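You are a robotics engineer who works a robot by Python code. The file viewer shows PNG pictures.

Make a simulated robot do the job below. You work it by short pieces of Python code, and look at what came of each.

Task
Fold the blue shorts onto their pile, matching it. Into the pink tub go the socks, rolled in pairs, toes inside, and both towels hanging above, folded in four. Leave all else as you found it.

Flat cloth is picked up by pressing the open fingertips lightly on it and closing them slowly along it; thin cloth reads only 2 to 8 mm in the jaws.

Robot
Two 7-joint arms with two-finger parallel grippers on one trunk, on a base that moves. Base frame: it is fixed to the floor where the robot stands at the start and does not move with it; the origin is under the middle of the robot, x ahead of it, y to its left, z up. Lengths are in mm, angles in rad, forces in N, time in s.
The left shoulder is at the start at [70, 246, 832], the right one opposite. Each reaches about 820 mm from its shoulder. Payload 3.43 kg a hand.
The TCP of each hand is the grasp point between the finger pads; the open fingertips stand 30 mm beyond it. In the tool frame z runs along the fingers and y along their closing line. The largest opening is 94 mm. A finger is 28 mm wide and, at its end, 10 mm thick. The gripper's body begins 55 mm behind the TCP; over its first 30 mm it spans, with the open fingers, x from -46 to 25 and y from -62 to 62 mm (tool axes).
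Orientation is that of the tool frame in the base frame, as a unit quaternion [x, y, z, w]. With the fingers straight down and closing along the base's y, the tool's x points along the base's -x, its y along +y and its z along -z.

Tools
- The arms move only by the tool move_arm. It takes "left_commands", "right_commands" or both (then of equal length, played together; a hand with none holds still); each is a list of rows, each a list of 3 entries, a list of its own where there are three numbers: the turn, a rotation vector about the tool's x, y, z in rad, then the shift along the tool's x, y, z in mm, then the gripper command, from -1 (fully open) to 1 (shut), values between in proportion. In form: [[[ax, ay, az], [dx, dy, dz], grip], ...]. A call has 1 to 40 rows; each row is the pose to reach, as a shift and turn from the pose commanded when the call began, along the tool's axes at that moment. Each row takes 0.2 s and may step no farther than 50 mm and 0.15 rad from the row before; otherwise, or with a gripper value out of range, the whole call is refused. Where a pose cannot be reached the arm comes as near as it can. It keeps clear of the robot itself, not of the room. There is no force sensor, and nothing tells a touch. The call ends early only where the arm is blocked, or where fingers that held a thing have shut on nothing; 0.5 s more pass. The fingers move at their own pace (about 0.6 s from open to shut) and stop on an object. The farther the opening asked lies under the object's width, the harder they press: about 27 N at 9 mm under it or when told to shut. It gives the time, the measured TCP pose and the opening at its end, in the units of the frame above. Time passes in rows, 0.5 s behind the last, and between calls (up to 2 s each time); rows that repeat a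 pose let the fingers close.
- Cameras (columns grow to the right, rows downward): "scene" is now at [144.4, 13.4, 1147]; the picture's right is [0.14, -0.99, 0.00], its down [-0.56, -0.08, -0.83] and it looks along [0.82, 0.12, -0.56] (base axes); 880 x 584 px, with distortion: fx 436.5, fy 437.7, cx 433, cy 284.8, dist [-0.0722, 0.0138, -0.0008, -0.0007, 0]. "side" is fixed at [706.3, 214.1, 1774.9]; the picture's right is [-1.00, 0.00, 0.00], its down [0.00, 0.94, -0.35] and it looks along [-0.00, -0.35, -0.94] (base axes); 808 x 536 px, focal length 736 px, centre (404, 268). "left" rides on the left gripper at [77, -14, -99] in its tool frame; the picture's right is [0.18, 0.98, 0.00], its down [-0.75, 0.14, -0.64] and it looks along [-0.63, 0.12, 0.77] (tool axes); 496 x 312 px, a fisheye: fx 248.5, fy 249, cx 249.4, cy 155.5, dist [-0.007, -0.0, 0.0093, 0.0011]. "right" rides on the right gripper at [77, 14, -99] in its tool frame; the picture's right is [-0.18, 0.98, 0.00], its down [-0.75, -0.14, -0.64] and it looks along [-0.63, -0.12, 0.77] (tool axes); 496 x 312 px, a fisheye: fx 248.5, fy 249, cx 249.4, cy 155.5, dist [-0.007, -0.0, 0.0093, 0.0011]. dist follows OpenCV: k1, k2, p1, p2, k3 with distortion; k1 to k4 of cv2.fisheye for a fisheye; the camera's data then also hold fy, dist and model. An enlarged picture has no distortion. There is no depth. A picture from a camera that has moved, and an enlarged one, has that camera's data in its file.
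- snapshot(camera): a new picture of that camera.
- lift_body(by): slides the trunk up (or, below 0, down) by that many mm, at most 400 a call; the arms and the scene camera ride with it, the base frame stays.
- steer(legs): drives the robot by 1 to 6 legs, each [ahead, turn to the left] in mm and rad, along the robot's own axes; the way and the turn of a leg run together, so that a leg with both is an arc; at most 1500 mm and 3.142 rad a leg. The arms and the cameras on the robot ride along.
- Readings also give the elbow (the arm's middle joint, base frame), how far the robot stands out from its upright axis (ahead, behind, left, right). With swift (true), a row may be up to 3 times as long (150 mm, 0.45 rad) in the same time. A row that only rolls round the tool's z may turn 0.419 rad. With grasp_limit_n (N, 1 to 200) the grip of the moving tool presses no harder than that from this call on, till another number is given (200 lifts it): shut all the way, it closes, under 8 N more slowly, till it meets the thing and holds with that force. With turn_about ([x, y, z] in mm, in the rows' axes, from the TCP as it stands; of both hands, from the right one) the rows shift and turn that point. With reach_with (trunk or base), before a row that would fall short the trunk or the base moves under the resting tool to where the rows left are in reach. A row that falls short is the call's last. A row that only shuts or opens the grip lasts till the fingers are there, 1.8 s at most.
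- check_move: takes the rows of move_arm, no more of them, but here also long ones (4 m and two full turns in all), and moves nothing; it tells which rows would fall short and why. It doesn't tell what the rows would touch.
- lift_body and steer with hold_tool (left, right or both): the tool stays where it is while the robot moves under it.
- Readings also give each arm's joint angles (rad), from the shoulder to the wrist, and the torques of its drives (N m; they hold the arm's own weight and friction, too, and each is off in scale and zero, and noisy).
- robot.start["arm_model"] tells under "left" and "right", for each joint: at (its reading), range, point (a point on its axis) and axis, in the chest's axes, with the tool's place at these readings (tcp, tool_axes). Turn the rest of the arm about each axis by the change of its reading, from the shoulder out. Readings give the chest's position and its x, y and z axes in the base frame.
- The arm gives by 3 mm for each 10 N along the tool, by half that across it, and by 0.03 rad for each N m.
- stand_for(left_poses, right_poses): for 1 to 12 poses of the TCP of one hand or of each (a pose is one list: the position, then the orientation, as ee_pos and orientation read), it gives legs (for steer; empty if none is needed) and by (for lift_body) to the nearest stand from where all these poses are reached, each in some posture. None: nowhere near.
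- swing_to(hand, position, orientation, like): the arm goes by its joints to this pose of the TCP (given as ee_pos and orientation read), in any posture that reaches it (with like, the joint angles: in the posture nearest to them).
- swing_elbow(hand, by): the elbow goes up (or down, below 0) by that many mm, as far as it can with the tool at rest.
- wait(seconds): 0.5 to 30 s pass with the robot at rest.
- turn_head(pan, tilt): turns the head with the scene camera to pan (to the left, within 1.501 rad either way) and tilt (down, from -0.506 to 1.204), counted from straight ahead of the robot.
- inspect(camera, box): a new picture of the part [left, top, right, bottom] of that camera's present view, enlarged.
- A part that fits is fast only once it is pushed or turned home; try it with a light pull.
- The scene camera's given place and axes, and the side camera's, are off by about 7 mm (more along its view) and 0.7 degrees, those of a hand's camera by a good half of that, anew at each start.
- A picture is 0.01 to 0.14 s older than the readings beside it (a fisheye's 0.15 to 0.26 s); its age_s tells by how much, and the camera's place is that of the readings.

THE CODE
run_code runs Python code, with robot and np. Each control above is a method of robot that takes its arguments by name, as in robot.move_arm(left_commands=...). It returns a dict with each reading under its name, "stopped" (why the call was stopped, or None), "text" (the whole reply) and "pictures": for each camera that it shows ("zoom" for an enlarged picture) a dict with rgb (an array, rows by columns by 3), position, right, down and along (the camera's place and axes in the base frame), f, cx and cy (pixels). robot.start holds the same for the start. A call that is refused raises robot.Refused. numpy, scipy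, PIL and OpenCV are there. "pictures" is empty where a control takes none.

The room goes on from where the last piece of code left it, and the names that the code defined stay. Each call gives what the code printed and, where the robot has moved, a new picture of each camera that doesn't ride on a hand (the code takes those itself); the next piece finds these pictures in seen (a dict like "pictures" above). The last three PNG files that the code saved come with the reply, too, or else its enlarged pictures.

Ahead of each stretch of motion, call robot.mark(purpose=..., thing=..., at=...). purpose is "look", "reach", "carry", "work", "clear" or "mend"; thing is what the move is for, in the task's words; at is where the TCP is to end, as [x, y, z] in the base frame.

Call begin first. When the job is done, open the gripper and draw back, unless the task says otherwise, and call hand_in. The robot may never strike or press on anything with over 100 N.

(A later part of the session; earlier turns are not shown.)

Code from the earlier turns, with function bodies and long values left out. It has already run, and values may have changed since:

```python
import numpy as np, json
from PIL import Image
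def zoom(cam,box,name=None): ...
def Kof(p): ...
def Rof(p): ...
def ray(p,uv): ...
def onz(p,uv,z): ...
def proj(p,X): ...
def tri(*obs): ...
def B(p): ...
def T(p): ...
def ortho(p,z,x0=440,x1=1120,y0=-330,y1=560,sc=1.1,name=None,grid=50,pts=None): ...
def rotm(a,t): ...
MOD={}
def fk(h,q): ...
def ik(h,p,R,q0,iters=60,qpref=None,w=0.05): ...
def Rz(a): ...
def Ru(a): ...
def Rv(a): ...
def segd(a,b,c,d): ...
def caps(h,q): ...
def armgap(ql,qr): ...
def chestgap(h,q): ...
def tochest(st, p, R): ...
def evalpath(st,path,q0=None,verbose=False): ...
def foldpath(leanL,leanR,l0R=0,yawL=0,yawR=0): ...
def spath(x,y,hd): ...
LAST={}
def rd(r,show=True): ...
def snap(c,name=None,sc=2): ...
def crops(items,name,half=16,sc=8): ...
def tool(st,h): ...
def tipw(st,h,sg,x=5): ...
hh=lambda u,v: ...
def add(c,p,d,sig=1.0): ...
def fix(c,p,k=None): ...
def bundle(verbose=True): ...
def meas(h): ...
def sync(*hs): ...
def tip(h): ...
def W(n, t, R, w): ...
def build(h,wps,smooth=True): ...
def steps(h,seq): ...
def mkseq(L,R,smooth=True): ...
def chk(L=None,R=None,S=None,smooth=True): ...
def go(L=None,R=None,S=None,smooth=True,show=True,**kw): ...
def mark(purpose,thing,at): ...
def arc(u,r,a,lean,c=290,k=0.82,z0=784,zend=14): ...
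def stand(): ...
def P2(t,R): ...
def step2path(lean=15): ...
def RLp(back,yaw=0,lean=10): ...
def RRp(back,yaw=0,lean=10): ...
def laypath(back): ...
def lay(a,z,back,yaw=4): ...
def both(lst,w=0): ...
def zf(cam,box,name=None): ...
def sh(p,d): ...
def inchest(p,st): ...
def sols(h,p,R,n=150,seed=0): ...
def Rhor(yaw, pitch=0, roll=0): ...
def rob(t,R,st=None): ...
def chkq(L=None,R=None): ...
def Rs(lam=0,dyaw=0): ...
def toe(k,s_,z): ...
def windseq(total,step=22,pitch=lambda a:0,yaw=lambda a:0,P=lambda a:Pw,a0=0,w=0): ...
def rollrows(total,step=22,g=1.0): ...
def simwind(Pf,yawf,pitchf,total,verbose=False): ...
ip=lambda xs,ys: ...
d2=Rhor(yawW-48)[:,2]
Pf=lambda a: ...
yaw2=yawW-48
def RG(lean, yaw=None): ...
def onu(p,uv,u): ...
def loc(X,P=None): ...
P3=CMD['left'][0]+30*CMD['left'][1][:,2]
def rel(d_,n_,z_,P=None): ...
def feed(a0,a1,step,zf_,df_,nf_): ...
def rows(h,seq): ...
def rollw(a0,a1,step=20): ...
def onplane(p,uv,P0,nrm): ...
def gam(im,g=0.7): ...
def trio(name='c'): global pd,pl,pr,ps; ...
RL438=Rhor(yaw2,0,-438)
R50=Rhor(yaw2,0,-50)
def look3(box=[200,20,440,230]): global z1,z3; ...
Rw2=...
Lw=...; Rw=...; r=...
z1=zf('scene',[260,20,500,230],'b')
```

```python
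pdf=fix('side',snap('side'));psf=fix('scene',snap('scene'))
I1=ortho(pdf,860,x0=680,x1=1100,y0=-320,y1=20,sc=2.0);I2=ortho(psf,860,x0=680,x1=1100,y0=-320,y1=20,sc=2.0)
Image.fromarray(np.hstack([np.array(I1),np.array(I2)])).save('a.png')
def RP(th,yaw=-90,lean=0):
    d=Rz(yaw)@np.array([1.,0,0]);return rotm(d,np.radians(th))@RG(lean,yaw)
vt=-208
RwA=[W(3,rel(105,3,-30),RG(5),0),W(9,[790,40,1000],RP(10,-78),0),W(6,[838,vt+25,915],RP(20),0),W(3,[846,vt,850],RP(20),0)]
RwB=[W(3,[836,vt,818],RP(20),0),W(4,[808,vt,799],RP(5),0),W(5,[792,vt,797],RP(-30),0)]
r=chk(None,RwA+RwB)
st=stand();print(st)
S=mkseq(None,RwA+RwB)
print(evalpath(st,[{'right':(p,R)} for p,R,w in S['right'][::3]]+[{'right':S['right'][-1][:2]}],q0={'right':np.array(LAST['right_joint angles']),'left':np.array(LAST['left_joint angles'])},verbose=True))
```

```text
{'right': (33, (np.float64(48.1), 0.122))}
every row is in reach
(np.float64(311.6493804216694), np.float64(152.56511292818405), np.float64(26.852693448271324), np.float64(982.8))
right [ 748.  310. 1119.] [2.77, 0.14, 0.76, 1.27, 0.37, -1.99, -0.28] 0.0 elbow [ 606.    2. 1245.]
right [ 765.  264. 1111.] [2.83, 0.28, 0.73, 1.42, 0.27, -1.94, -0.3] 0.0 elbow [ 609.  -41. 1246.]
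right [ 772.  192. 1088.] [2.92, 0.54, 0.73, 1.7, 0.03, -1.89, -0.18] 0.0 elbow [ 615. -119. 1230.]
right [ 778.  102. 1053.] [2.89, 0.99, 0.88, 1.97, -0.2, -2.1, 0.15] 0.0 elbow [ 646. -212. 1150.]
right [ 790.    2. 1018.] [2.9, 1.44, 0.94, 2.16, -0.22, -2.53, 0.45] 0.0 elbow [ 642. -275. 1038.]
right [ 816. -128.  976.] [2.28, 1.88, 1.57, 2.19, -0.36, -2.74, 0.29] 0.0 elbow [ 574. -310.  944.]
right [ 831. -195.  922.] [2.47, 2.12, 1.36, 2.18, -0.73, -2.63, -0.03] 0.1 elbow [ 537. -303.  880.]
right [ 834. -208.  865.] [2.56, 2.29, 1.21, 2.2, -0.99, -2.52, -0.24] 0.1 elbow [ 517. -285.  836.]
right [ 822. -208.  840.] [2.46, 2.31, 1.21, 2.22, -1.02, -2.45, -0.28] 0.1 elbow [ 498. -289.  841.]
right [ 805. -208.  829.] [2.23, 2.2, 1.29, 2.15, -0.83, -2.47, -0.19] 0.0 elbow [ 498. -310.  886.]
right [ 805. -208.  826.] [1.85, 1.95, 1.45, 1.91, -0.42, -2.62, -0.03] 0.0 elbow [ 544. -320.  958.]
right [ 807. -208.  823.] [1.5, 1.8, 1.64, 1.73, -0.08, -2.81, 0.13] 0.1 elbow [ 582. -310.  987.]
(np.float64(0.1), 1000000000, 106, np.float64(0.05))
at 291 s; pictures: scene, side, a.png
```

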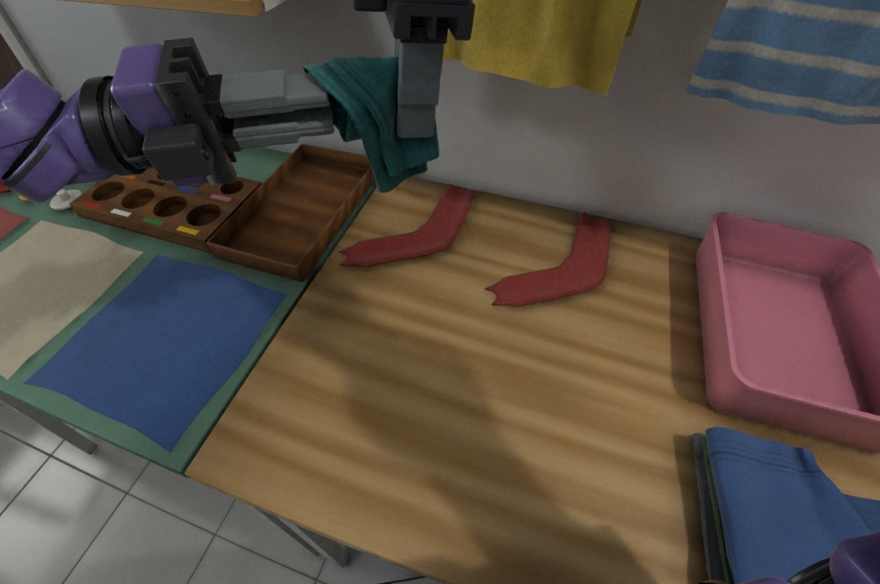

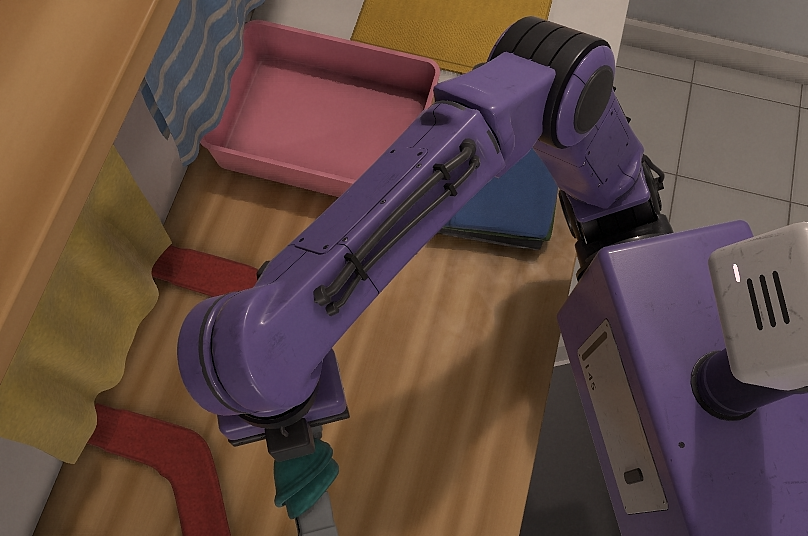

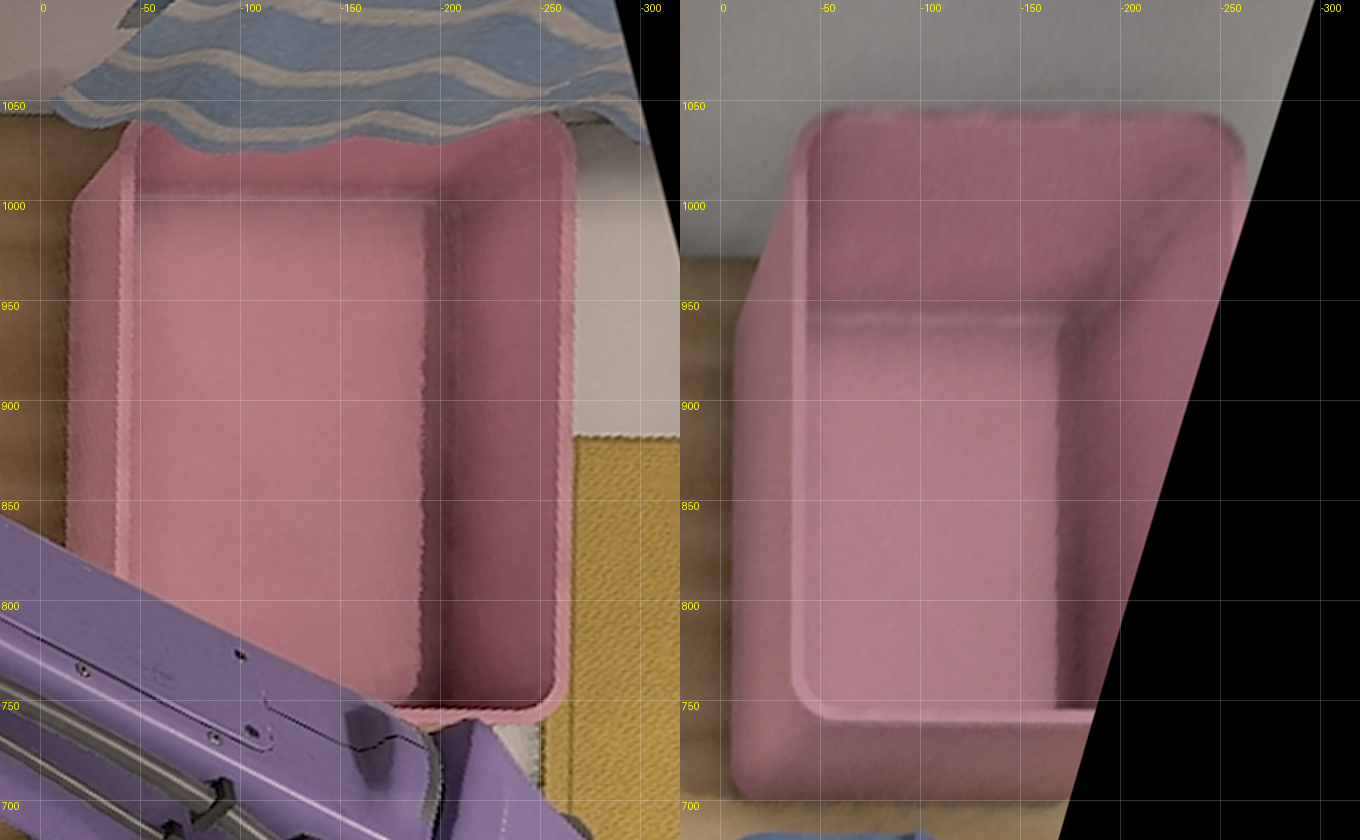

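```python
Ppark=rel(-110,0,0)
Lw=[W(2,rel(-20,0,0),RL438,15)]+[W(1,rel(np.interp(a,[50,300,438],[-110,-90,-20]),0,0),Rhor(yaw2,0,-a),np.interp(a,[50,438],[60,15])) for a in np.linspace(438,50,19)[1:]]
RwA=[W(3,rel(105,3,-30),RG(5),0),W(9,[800,40,1010],RP(3,-78),0),W(6,[846,vt+25,935],RP(5),0),W(2,[850,vt,905],RP(6),0)]
r=chk(Lw,RwA)
if 'every row' in r['text']:
    mark('carry','teal socks',[847,vt,935])
    r=go(Lw,RwA)
    trio()
```

```text
{'left': (20, (np.float64(10.9), 0.376)), 'right': (20, (np.float64(46.6), 0.035))}
right hand would fall short: row 15, 16, 17, 18, 19, 20 (row 15: joint 1, 6 at its end (1 is at the shoulder); short by 40.0 mm and 0.017 rad; another posture of the arm reaches the last pose; with reach_with the robot looks for a place from which the rows are in reach)
at 291 s; pictures: scene, side
```

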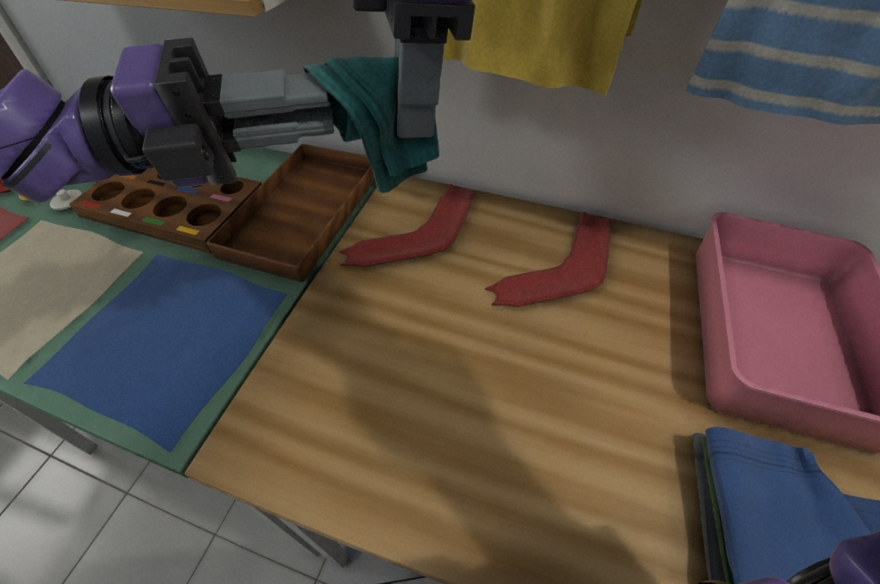

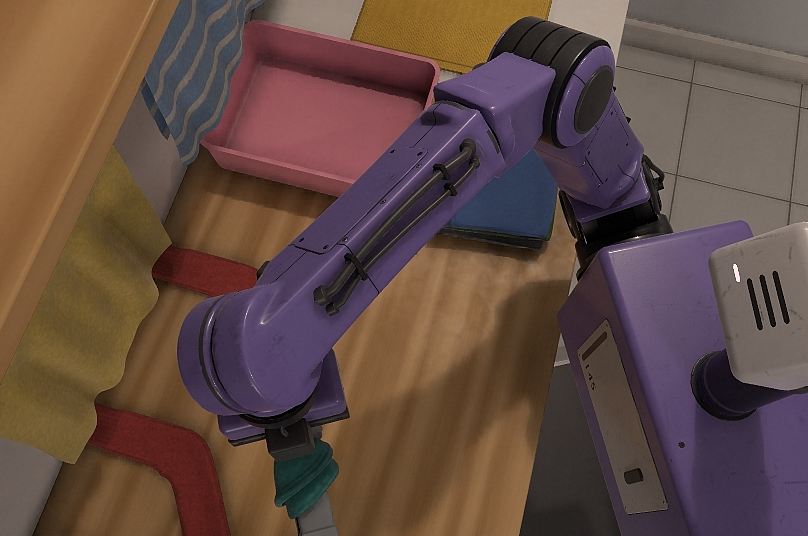

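```python
print(MOD['right']['rg'].round(2).tolist())
RwA=[W(3,rel(105,3,-30),RG(5),0),W(9,[800,40,1010],RP(3,-78),0),W(6,[846,vt+25,925],RP(12),0),W(3,[850,vt,855],RP(15),0)]
RwB=[W(3,[838,vt,819],RP(15),0),W(4,[810,vt,800],RP(2),0),W(5,[792,vt,797],RP(-30),0)]
S=mkseq(None,RwA+RwB)['right']
q0={'right':np.array(LAST['right_joint angles']),'left':np.array(LAST['left_joint angles'])}
for dz in (80,150):
    q=q0['right'].copy();print('dz',dz)
    for i,(p,R,w) in enumerate(S):
        s_=list(st);s_[3]+=dz*np.clip((i-6)/6,0,1)
        q,e=ik('right',*tochest(s_,p,R),q)
        if i%3==2: print(i,p.round(),q.round(2).tolist(),round(e,1),(Rz(s_[2])@fk('right',q)[2][3]+[s_[0],s_[1],s_[3]]).round())
```

```text
[[-1.15, 2.97], [-0.4, 2.57], [-2.57, 2.57], [0.03, 2.51], [-2.86, 2.86], [-2.86, 2.86], [-3.0, 3.0]]
dz 80
2 [ 761.  282. 1115.] [2.77, 0.25, 0.78, 1.35, 0.3, -1.99, -0.28] 0.0 [ 617.  -25. 1242.]
5 [ 774.  219. 1099.] [2.84, 0.45, 0.76, 1.55, 0.15, -1.97, -0.19] 0.0 [ 623.  -86. 1234.]
8 [ 785.  134. 1072.] [2.91, 0.78, 0.71, 1.86, -0.11, -1.94, -0.07] 0.0 [ 635. -172. 1218.]
11 [ 798.   40. 1040.] [2.91, 1.27, 0.69, 2.11, -0.35, -2.18, 0.18] 0.0 [ 649. -256. 1147.]
14 [ 822.  -86. 1003.] [2.65, 1.84, 1.03, 2.19, -0.33, -2.8, 0.43] 0.1 [ 605. -296. 1010.]
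17 [ 840. -183.  954.] [2.55, 2.12, 1.15, 2.13, -0.72, -2.7, 0.04] 0.1 [ 549. -296.  949.]
20 [ 842. -208.  884.] [2.58, 2.34, 1.05, 2.14, -1.18, -2.41, -0.36] 0.1 [ 510. -275.  900.]
23 [ 830. -208.  848.] [2.4, 2.38, 1.06, 2.18, -1.34, -2.14, -0.52] 0.1 [ 477. -284.  911.]
26 [ 813. -208.  832.] [2.18, 2.26, 1.11, 2.12, -1.19, -2.1, -0.47] 0.0 [ 481. -308.  959.]
29 [ 807. -208.  828.] [1.95, 2.03, 1.18, 1.96, -0.89, -2.2, -0.36] 0.0 [ 526. -320. 1013.]
32 [ 807. -208.  823.] [1.73, 1.78, 1.23, 1.7, -0.51, -2.4, -0.25] 0.0 [ 587. -308. 1048.]
dz 150
2 [ 761.  282. 1115.] [2.77, 0.25, 0.78, 1.35, 0.3, -1.99, -0.28] 0.0 [ 617.  -25. 1242.]
5 [ 774.  219. 1099.] [2.84, 0.45, 0.76, 1.55, 0.15, -1.97, -0.19] 0.0 [ 623.  -86. 1234.]
8 [ 785.  134. 1072.] [2.89, 0.81, 0.7, 1.92, -0.18, -1.88, -0.08] 0.0 [ 640. -177. 1235.]
11 [ 798.   40. 1040.] [2.91, 1.34, 0.56, 2.21, -0.56, -2.03, 0.12] 0.1 [ 650. -264. 1182.]
14 [ 822.  -86. 1003.] [2.66, 2.0, 0.86, 2.26, -0.71, -2.6, 0.2] 0.1 [ 582. -292. 1034.]
17 [ 840. -183.  954.] [2.58, 2.29, 0.99, 2.16, -1.09, -2.47, -0.22] 0.1 [ 522. -280.  979.]
20 [ 842. -208.  884.] [2.49, 2.43, 0.93, 2.12, -1.48, -2.09, -0.6] 0.1 [ 481. -269.  959.]
23 [ 830. -208.  848.] [2.3, 2.41, 0.92, 2.13, -1.59, -1.81, -0.69] 0.1 [ 458. -285.  986.]
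26 [ 813. -208.  832.] [2.13, 2.26, 0.94, 2.07, -1.43, -1.81, -0.62] 0.0 [ 475. -307. 1029.]
29 [ 807. -208.  828.] [2.0, 2.02, 0.95, 1.9, -1.12, -1.93, -0.53] 0.0 [ 530. -317. 1074.]
32 [ 807. -208.  823.] [1.89, 1.73, 0.89, 1.62, -0.73, -2.09, -0.49] 0.0 [ 603. -301. 1108.]
at 291 s; pictures: none, as the robot has not moved
```

```python
Lw=[W(2,rel(-20,0,0),RL438,15)]+[W(1,rel(np.interp(a,[50,300,438],[-110,-90,-20]),0,0),Rhor(yaw2,0,-a),np.interp(a,[50,438],[60,15])) for a in np.linspace(438,50,18)[1:]]
RwA=[W(3,rel(105,3,-30),RG(5),0),W(16,[835,-20,955],RP(8,-85),0)]
r=chk(Lw,RwA)
if 'every row' in r['text']:
    mark('carry','teal socks',[831,-20,985])
    r=go(Lw,RwA)
    r=robot.lift_body(by=120,hold_tool='right');rd(r);sync()
    r=robot.turn_head(pan=-0.6,tilt=0.9);rd(r,False)
    trio()
```

```text
{'left': (19, (np.float64(11.6), 0.398)), 'right': (19, (np.float64(27.5), 0.028))}
every row is in reach
Traceback (most recent call last):
  File "code115", line 6, in <module>
    r=go(Lw,RwA)
  File "code14", line 38, in go
    r=robot.move_arm(**{h+'_commands':rows(h,S[h]) for h in S},**kw)
Refused: row 3 steps farther than a row can; nothing moved
at 291 s; pictures: scene, side
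```

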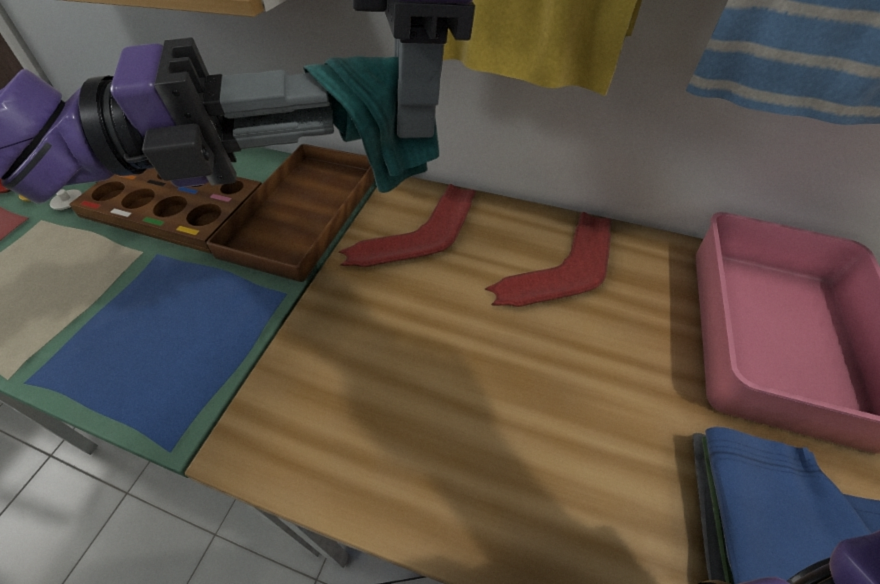

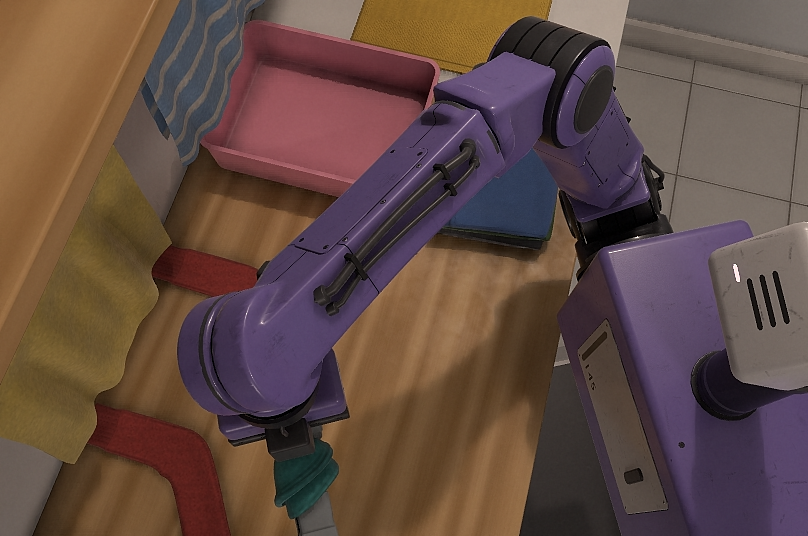

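```python
Lw=[W(3,Ppark,RL438,40)]+[W(1,Ppark,Rhor(yaw2,0,-a),40) for a in np.linspace(438,50,18)[1:]]
RwA=[W(3,rel(105,3,-30),RG(5),0),W(17,[835,-20,955],RP(8,-85),0)]
S={'left':build('left',Lw,False),'right':build('right',RwA,True)}
r=chk(S=S)
if 'every row' in r['text']:
    mark('carry','teal socks',[831,-20,985])
    r=go(S=S)
    r=robot.lift_body(by=120,hold_tool='right');rd(r);sync()
    r=robot.turn_head(pan=-0.6,tilt=0.9);rd(r,False)
    trio()
```

```text
{'left': (20, (np.float64(36.7), 0.398)), 'right': (20, (np.float64(25.4), 0.027))}
left hand would fall short: row 3 (row 3: joint 1, 7 at its end (1 is at the shoulder); short by 12.0 mm and 0.0 rad; another posture of the arm reaches the last pose; with reach_with the robot looks for a place from which the rows are in reach)
at 291 s; pictures: scene, side
```

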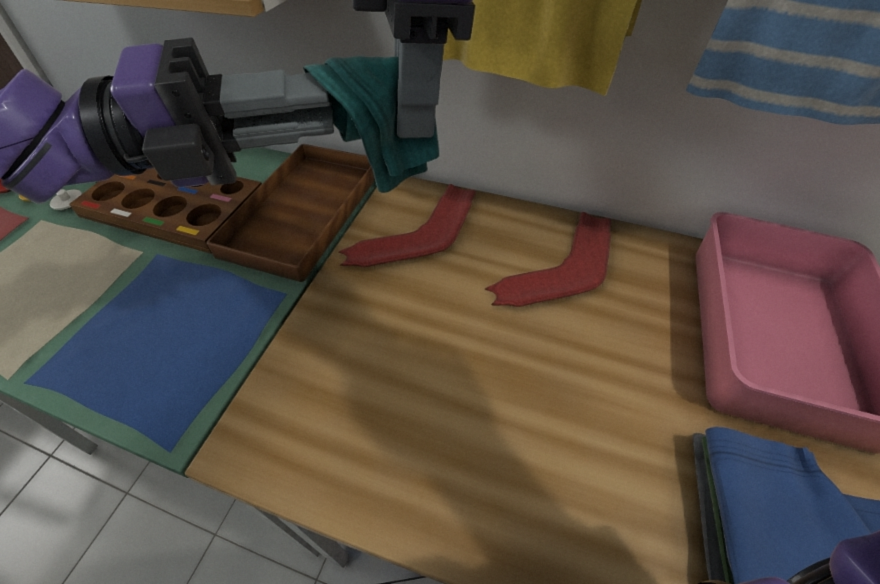

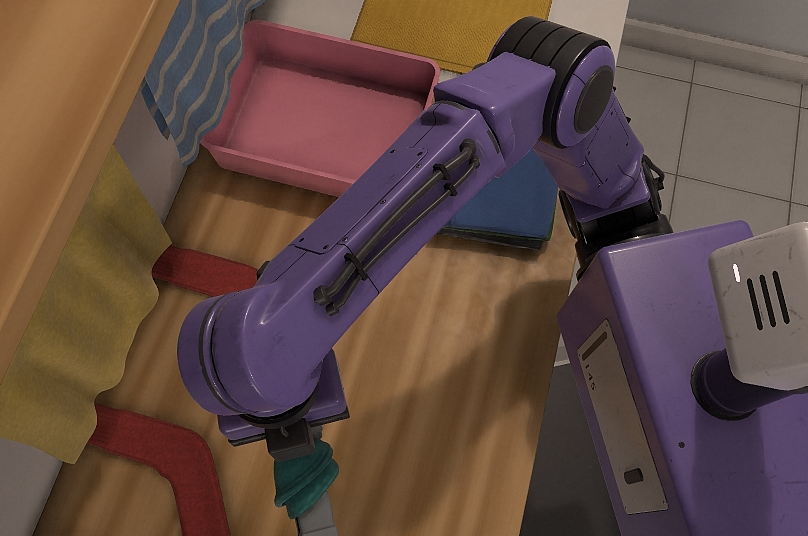

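```python
P4=rel(-25,0,0)
Lw=[W(2,P4,RL438,30)]+[W(1,P4,Rhor(yaw2,0,-a),40) for a in np.linspace(438,70,17)[1:]]+[W(3,Ppark,R50,60)]
RwA=[W(3,rel(105,3,-30),RG(5),0),W(18,[835,-20,955],RP(8,-85),0)]
S={'left':build('left',Lw,False),'right':build('right',RwA,True)}
r=chk(S=S)
if 'every row' in r['text']:
    mark('carry','teal socks',[831,-20,985])
    r=go(S=S)
    r=robot.lift_body(by=120,hold_tool='right');rd(r);sync()
    r=robot.turn_head(pan=-0.6,tilt=0.9);rd(r,False)
    trio()
```

```text
{'left': (21, (np.float64(28.3), 0.401)), 'right': (21, (np.float64(23.5), 0.025))}
every row is in reach
t 296.1 stopped None base [338.9, 68.5, 0.212] chest [340.3, 67.2, 981.8]
left tcp [ 644.3  501.2 1114.7] tip [ 658.8  475.  1114.7] open 59.5 q [1.37, 1.24, 2.18, 1.9, 0.05, -1.12, -3.01] elb [248. 694. 976.]
right tcp [830.5 -19.7 984. ] tip [834.6 -19.3 954.3] open 10.1 q [2.66, 1.49, 1.05, 2.07, -0.33, -2.53, 0.41] elb [ 646. -275. 1018.]
 err left [-0.2  0.6 -0.3] tq [9.24, 1.19, 9.13, -0.45, 0.68, 0.84, -0.07]
 err right [-0.3  0.6 -0.7] tq [7.31, -7.49, 7.41, -4.04, -0.26, -0.12, 0.13]
t 298.6 stopped None base [338.8, 68.5, 0.212] chest [340.3, 67.3, 1100.9]
left tcp [ 643.8  500.9 1234.6] tip [ 658.3  474.6 1234.6] open 59.5 q [1.37, 1.24, 2.19, 1.9, 0.05, -1.11, -3.01] elb [ 248.  694. 1095.]
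right tcp [830.5 -19.7 983.6] tip [834.6 -19.3 953.9] open 10.1 q [2.52, 1.69, 0.89, 2.24, -0.83, -2.19, 0.16] elb [ 624. -290. 1081.]
at 300 s; pictures: scene, side, c.png
```

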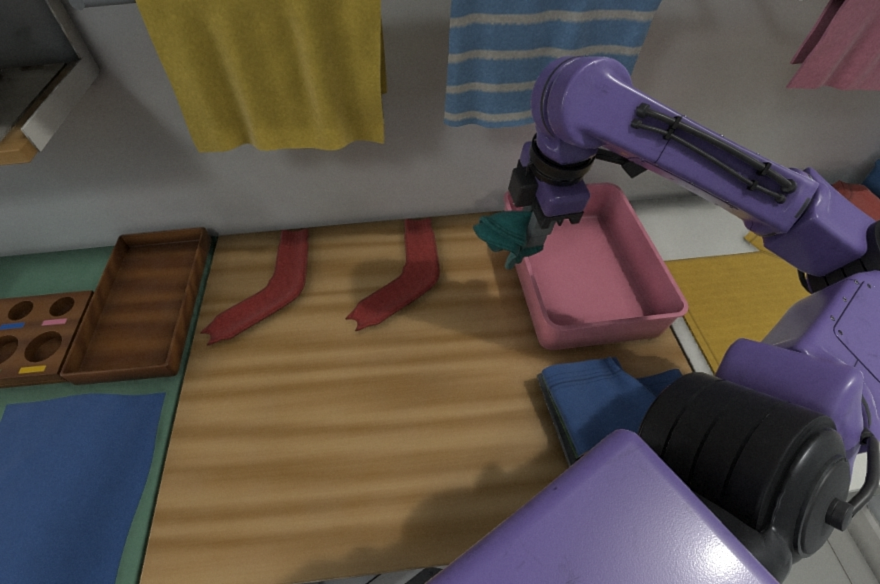

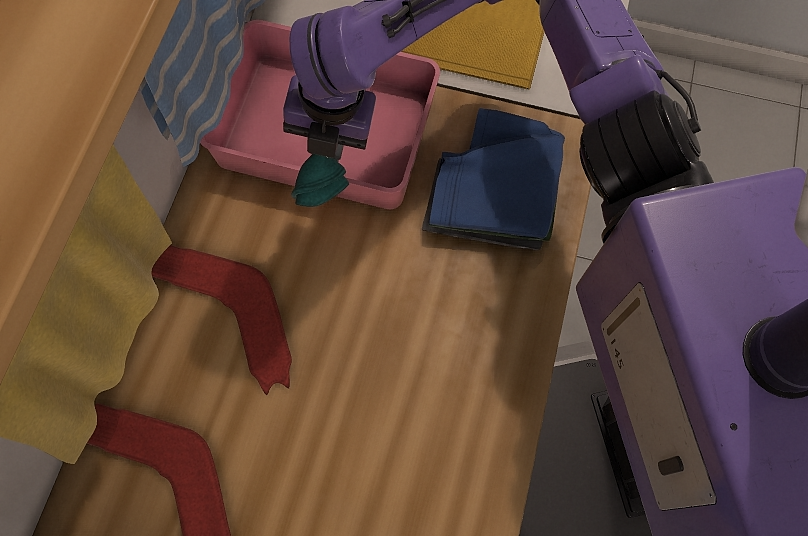

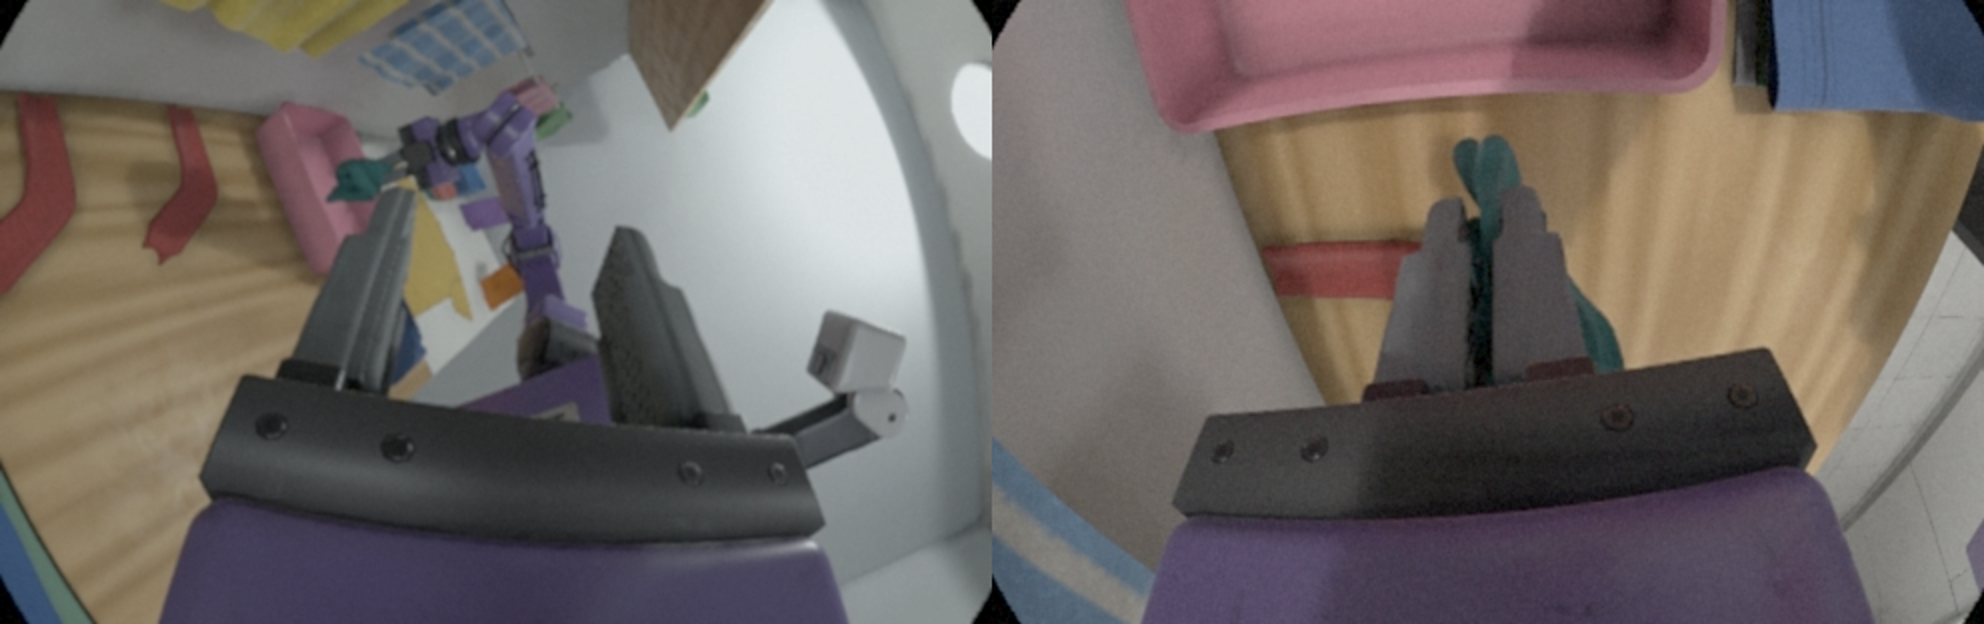

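```python
z1=zf('scene',[460,190,570,285],'a');Image.fromarray(gam(z1['rgb'],0.6)).save('a.png')
z3=zf('side',[270,120,380,220],'b');Image.fromarray(gam(z3['rgb'],0.6)).save('b.png')
z4=zf('left',[150,55,230,115],'c');Image.fromarray(gam(z4['rgb'],0.6)).resize((992,992)).save('c.png')
```

```text
at 300 s; pictures: a.png, b.png, c.png
```

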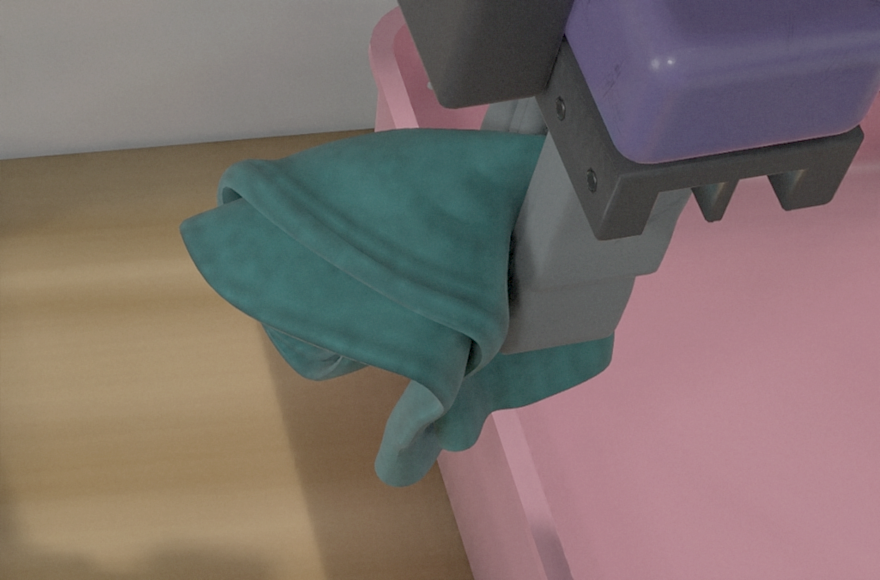

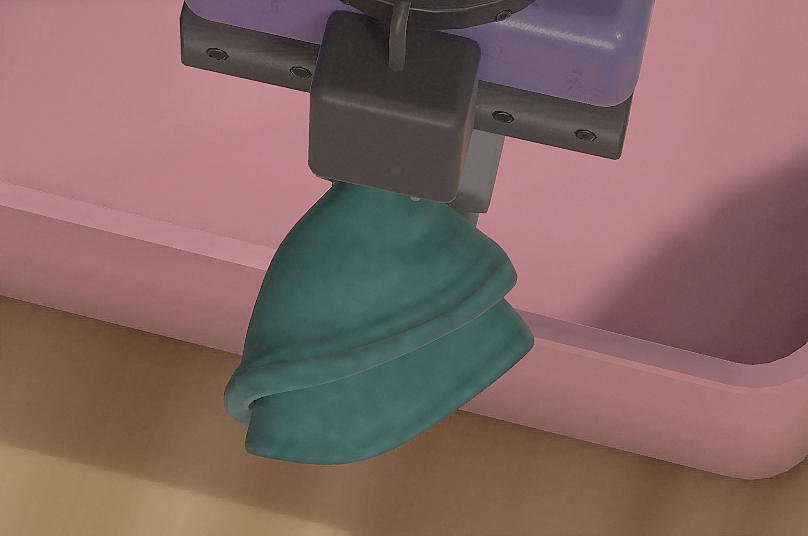

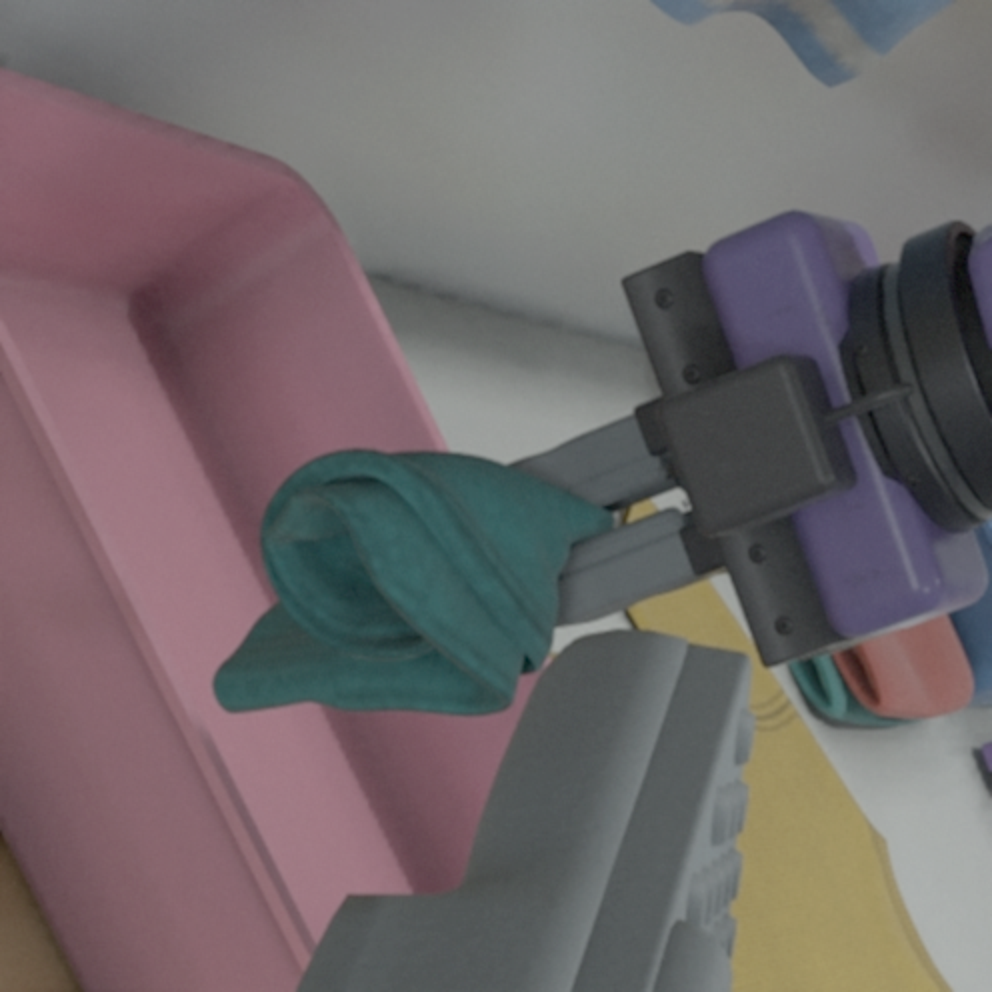

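```python
t0=tip('right')
for nm,a,b in [('cuff',(403,483),(220,692)),('heel',(182,230),(282,520))]:
    X,e=tri((z1,a),(z4,hh(*b)));print(nm,(T(X)-t0).round(1),e)
X,e=tri((z1,(182,230)),(z3,(247,452)));print('heel',(T(X)-t0).round(1),e)
vt=-210
RwA=[W(5,[850,vt+25,925],RP(13),0),W(3,[856,vt,858],RP(16),0)]
RwB=[W(3,[846,vt,824],RP(16),0),W(4,[815,vt,803],RP(4),0),W(5,[795,vt,799],RP(-28),0)]
r=chk(None,RwA+RwB)
```

```text
cuff [ -4.4  23.6 -56.3] [1.4, 1.4]
heel [ 8.  81.1 16.9] [3.8, 3.8]
heel [13.5 79.1 17.1] [0.7, 0.7]
{'right': (20, (np.float64(46.4), 0.112))}
every row is in reach
at 300 s; pictures: scene, side
```

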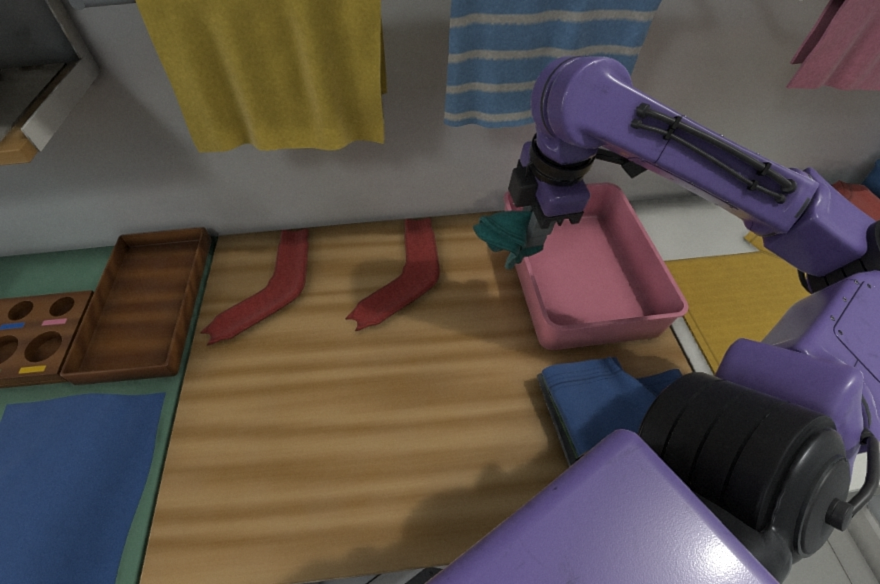

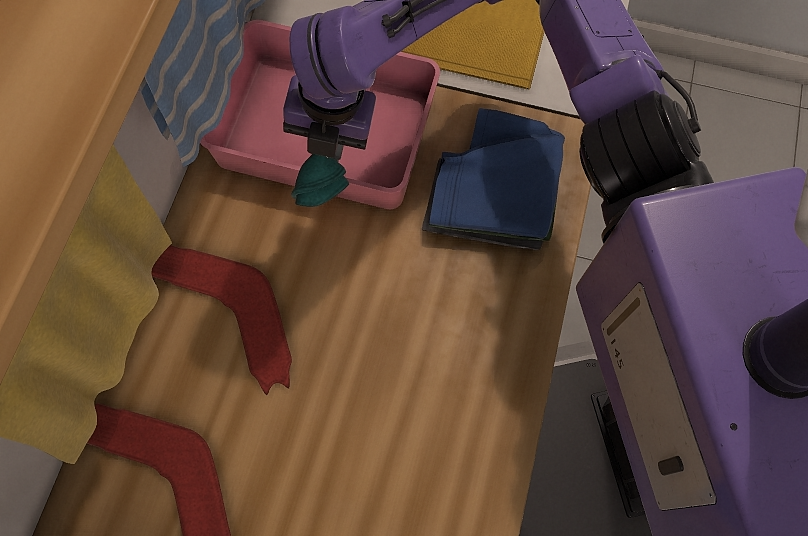

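```python
vt=-212
RwA=[W(5,[858,vt+25,932],RP(12),0),W(3,[868,vt,858],RP(14),0)]
RwB=[W(3,[852,vt,828],RP(14),0),W(4,[820,vt,807],RP(3),0),W(5,[797,vt,802],RP(-25),0)]
r=chk(None,RwA+RwB)
if 'every row' in r['text']:
    mark('carry','teal socks',[810,vt,829])
    r=go(None,RwA+RwB)
    trio()
    z1=zf('scene',[540,230,700,350],'a');Image.fromarray(gam(z1['rgb'],0.6)).save('a.png')
    z3=zf('side',[300,40,450,170],'b');Image.fromarray(gam(z3['rgb'],0.6)).save('b.png')
```

```text
{'right': (20, (np.float64(47.2), 0.098))}
every row is in reach
t 304.6 stopped None base [338.8, 68.5, 0.212] chest [340.1, 67.3, 1102.6]
left tcp [ 643.9  500.9 1234.7] tip [ 658.4  474.6 1234.8] open 59.5 q [1.37, 1.24, 2.19, 1.9, 0.05, -1.11, -3.02] elb [ 248.  694. 1096.]
right tcp [ 810.3 -212.5  830.4] tip [ 797.7 -212.6  803.2] open 9.9 q [2.16, 1.89, 0.85, 1.72, -0.73, -2.36, -0.3] elb [ 572. -308. 1048.]
 err right [ 0.6 -0.5  1.2] tq [4.27, -7.55, 8.19, -0.79, 0.14, -0.17, 0.06]
at 305 s; pictures: scene, side, c.png, a.png, b.png
```

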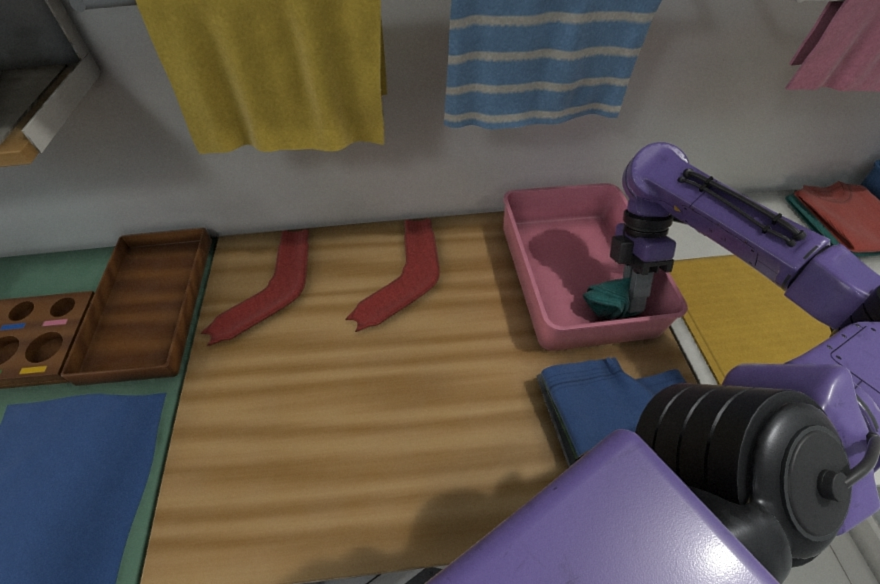

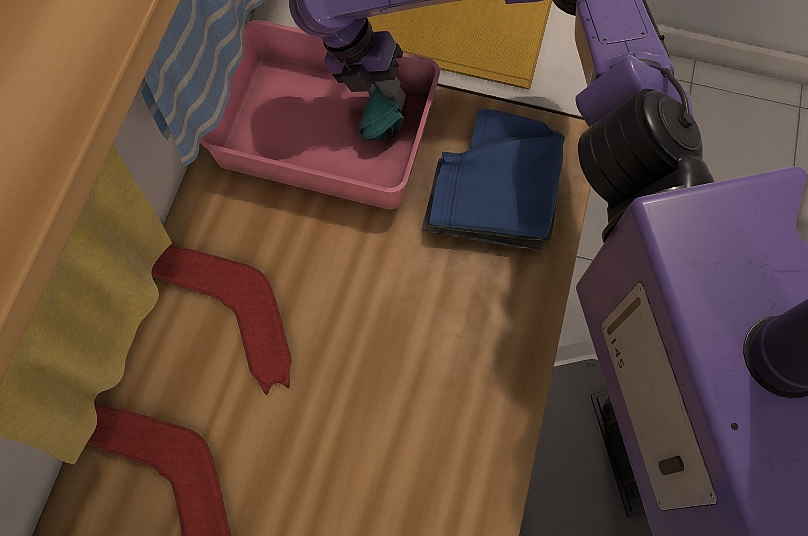

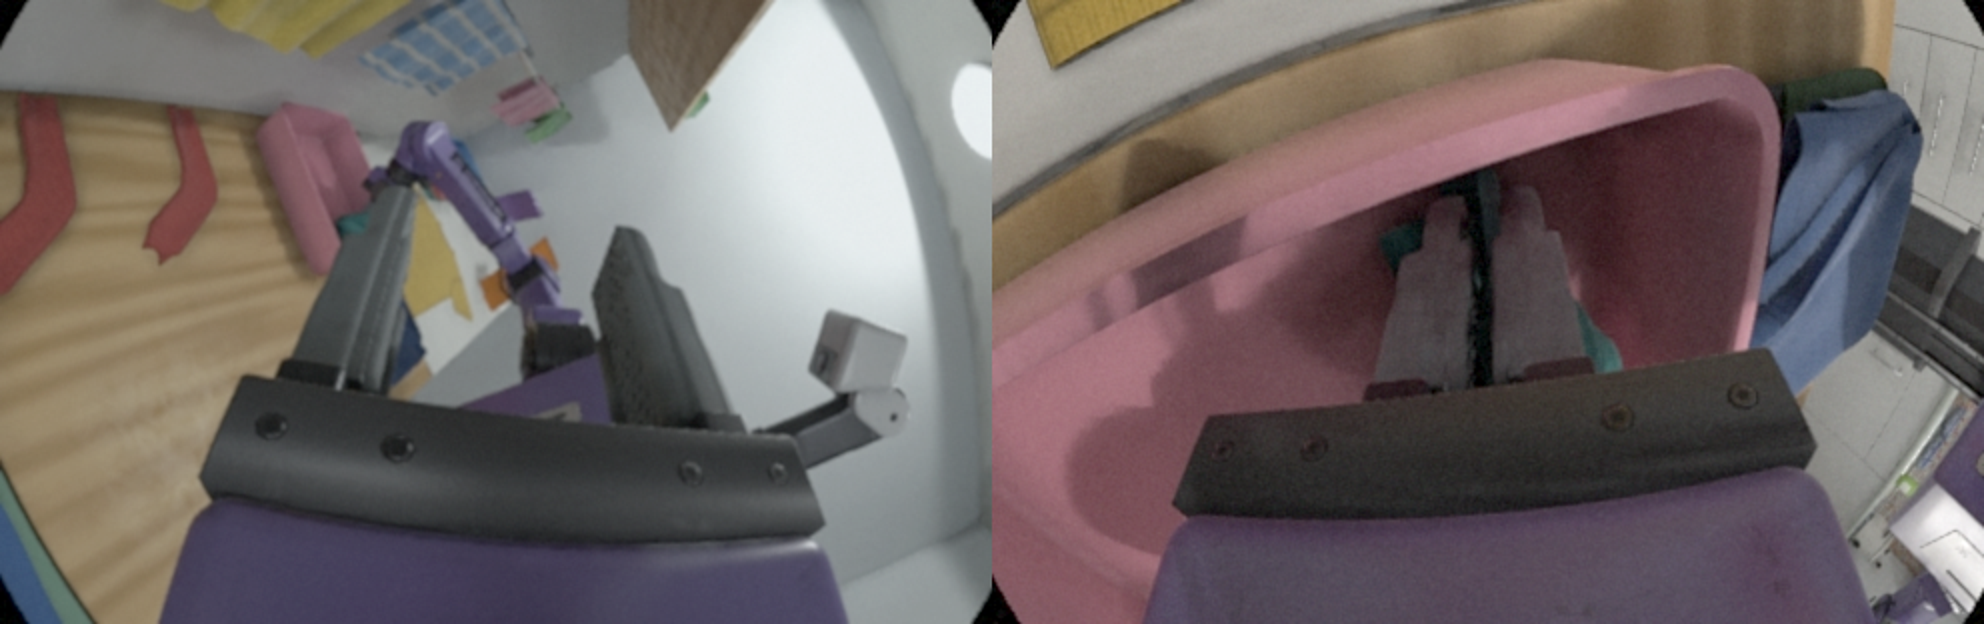

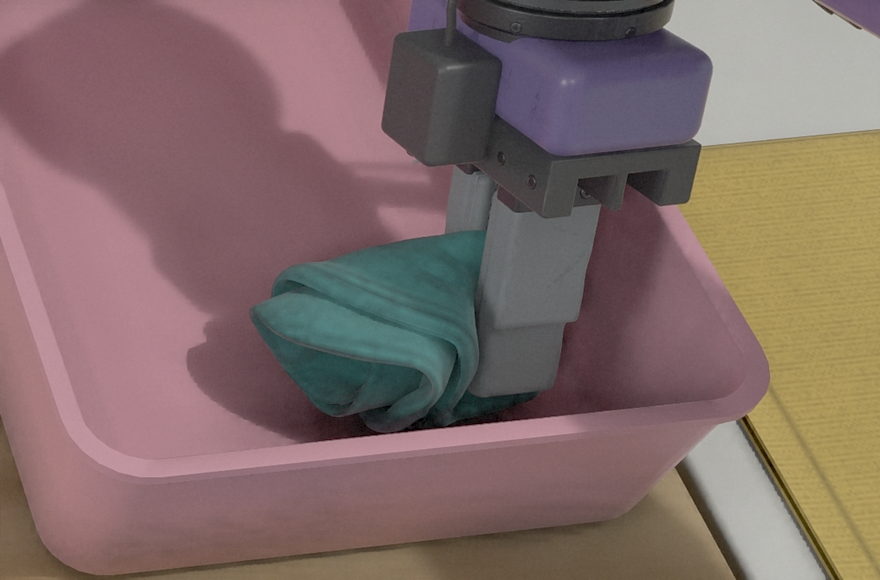

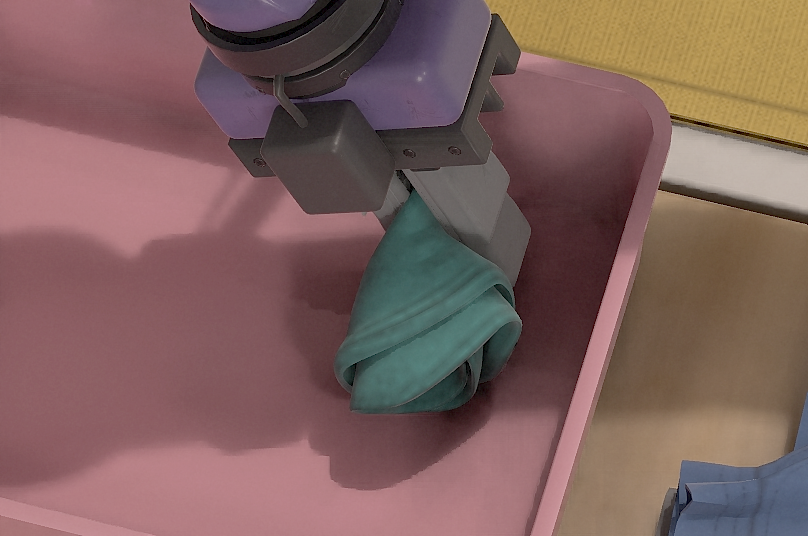

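```python
ax=-RP(-25)[:,2]
p0=np.array([797,vt,802.])
Rw=[W(3,p0+[1,0,4],RP(-25),36),W(2,p0+ax*8+[3,0,4],RP(-25),52),W(4,p0+ax*75+[3,0,4],RP(-18),58),W(3,[840,vt+40,935],RP(-5),50)]
r=chk(None,Rw)
if 'every row' in r['text']:
    mark('clear','teal socks',[842,vt+40,965])
    r=go(None,Rw)
    trio()
    z1=zf('scene',[540,250,700,350],'a');Image.fromarray(gam(z1['rgb'],0.6)).save('a.png')
    z2=zf('right',[150,10,380,200],'b');Image.fromarray(gam(z2['rgb'],0.55)).resize((992,992)).save('b.png')
```

```text
{'right': (12, (np.float64(29.1), 0.076))}
every row is in reach
t 307.7 stopped None base [338.8, 68.5, 0.212] chest [340.4, 67.0, 1102.5]
left tcp [ 644.2  500.6 1234.7] tip [ 658.7  474.3 1234.7] open 59.5 q [1.37, 1.24, 2.19, 1.9, 0.05, -1.11, -3.01] elb [ 248.  694. 1096.]
right tcp [ 842.7 -172.9  965.6] tip [ 840.  -173.   935.7] open 49.9 q [2.18, 1.9, 1.24, 1.95, -0.58, -2.56, 0.01] elb [ 570. -310. 1057.]
 err right [ 0.1 -0.9  0.7] tq [4.89, -7.32, 8.31, -1.19, 0.03, 0.03, 0.02]
at 308 s; pictures: scene, side, c.png, a.png, b.png
```

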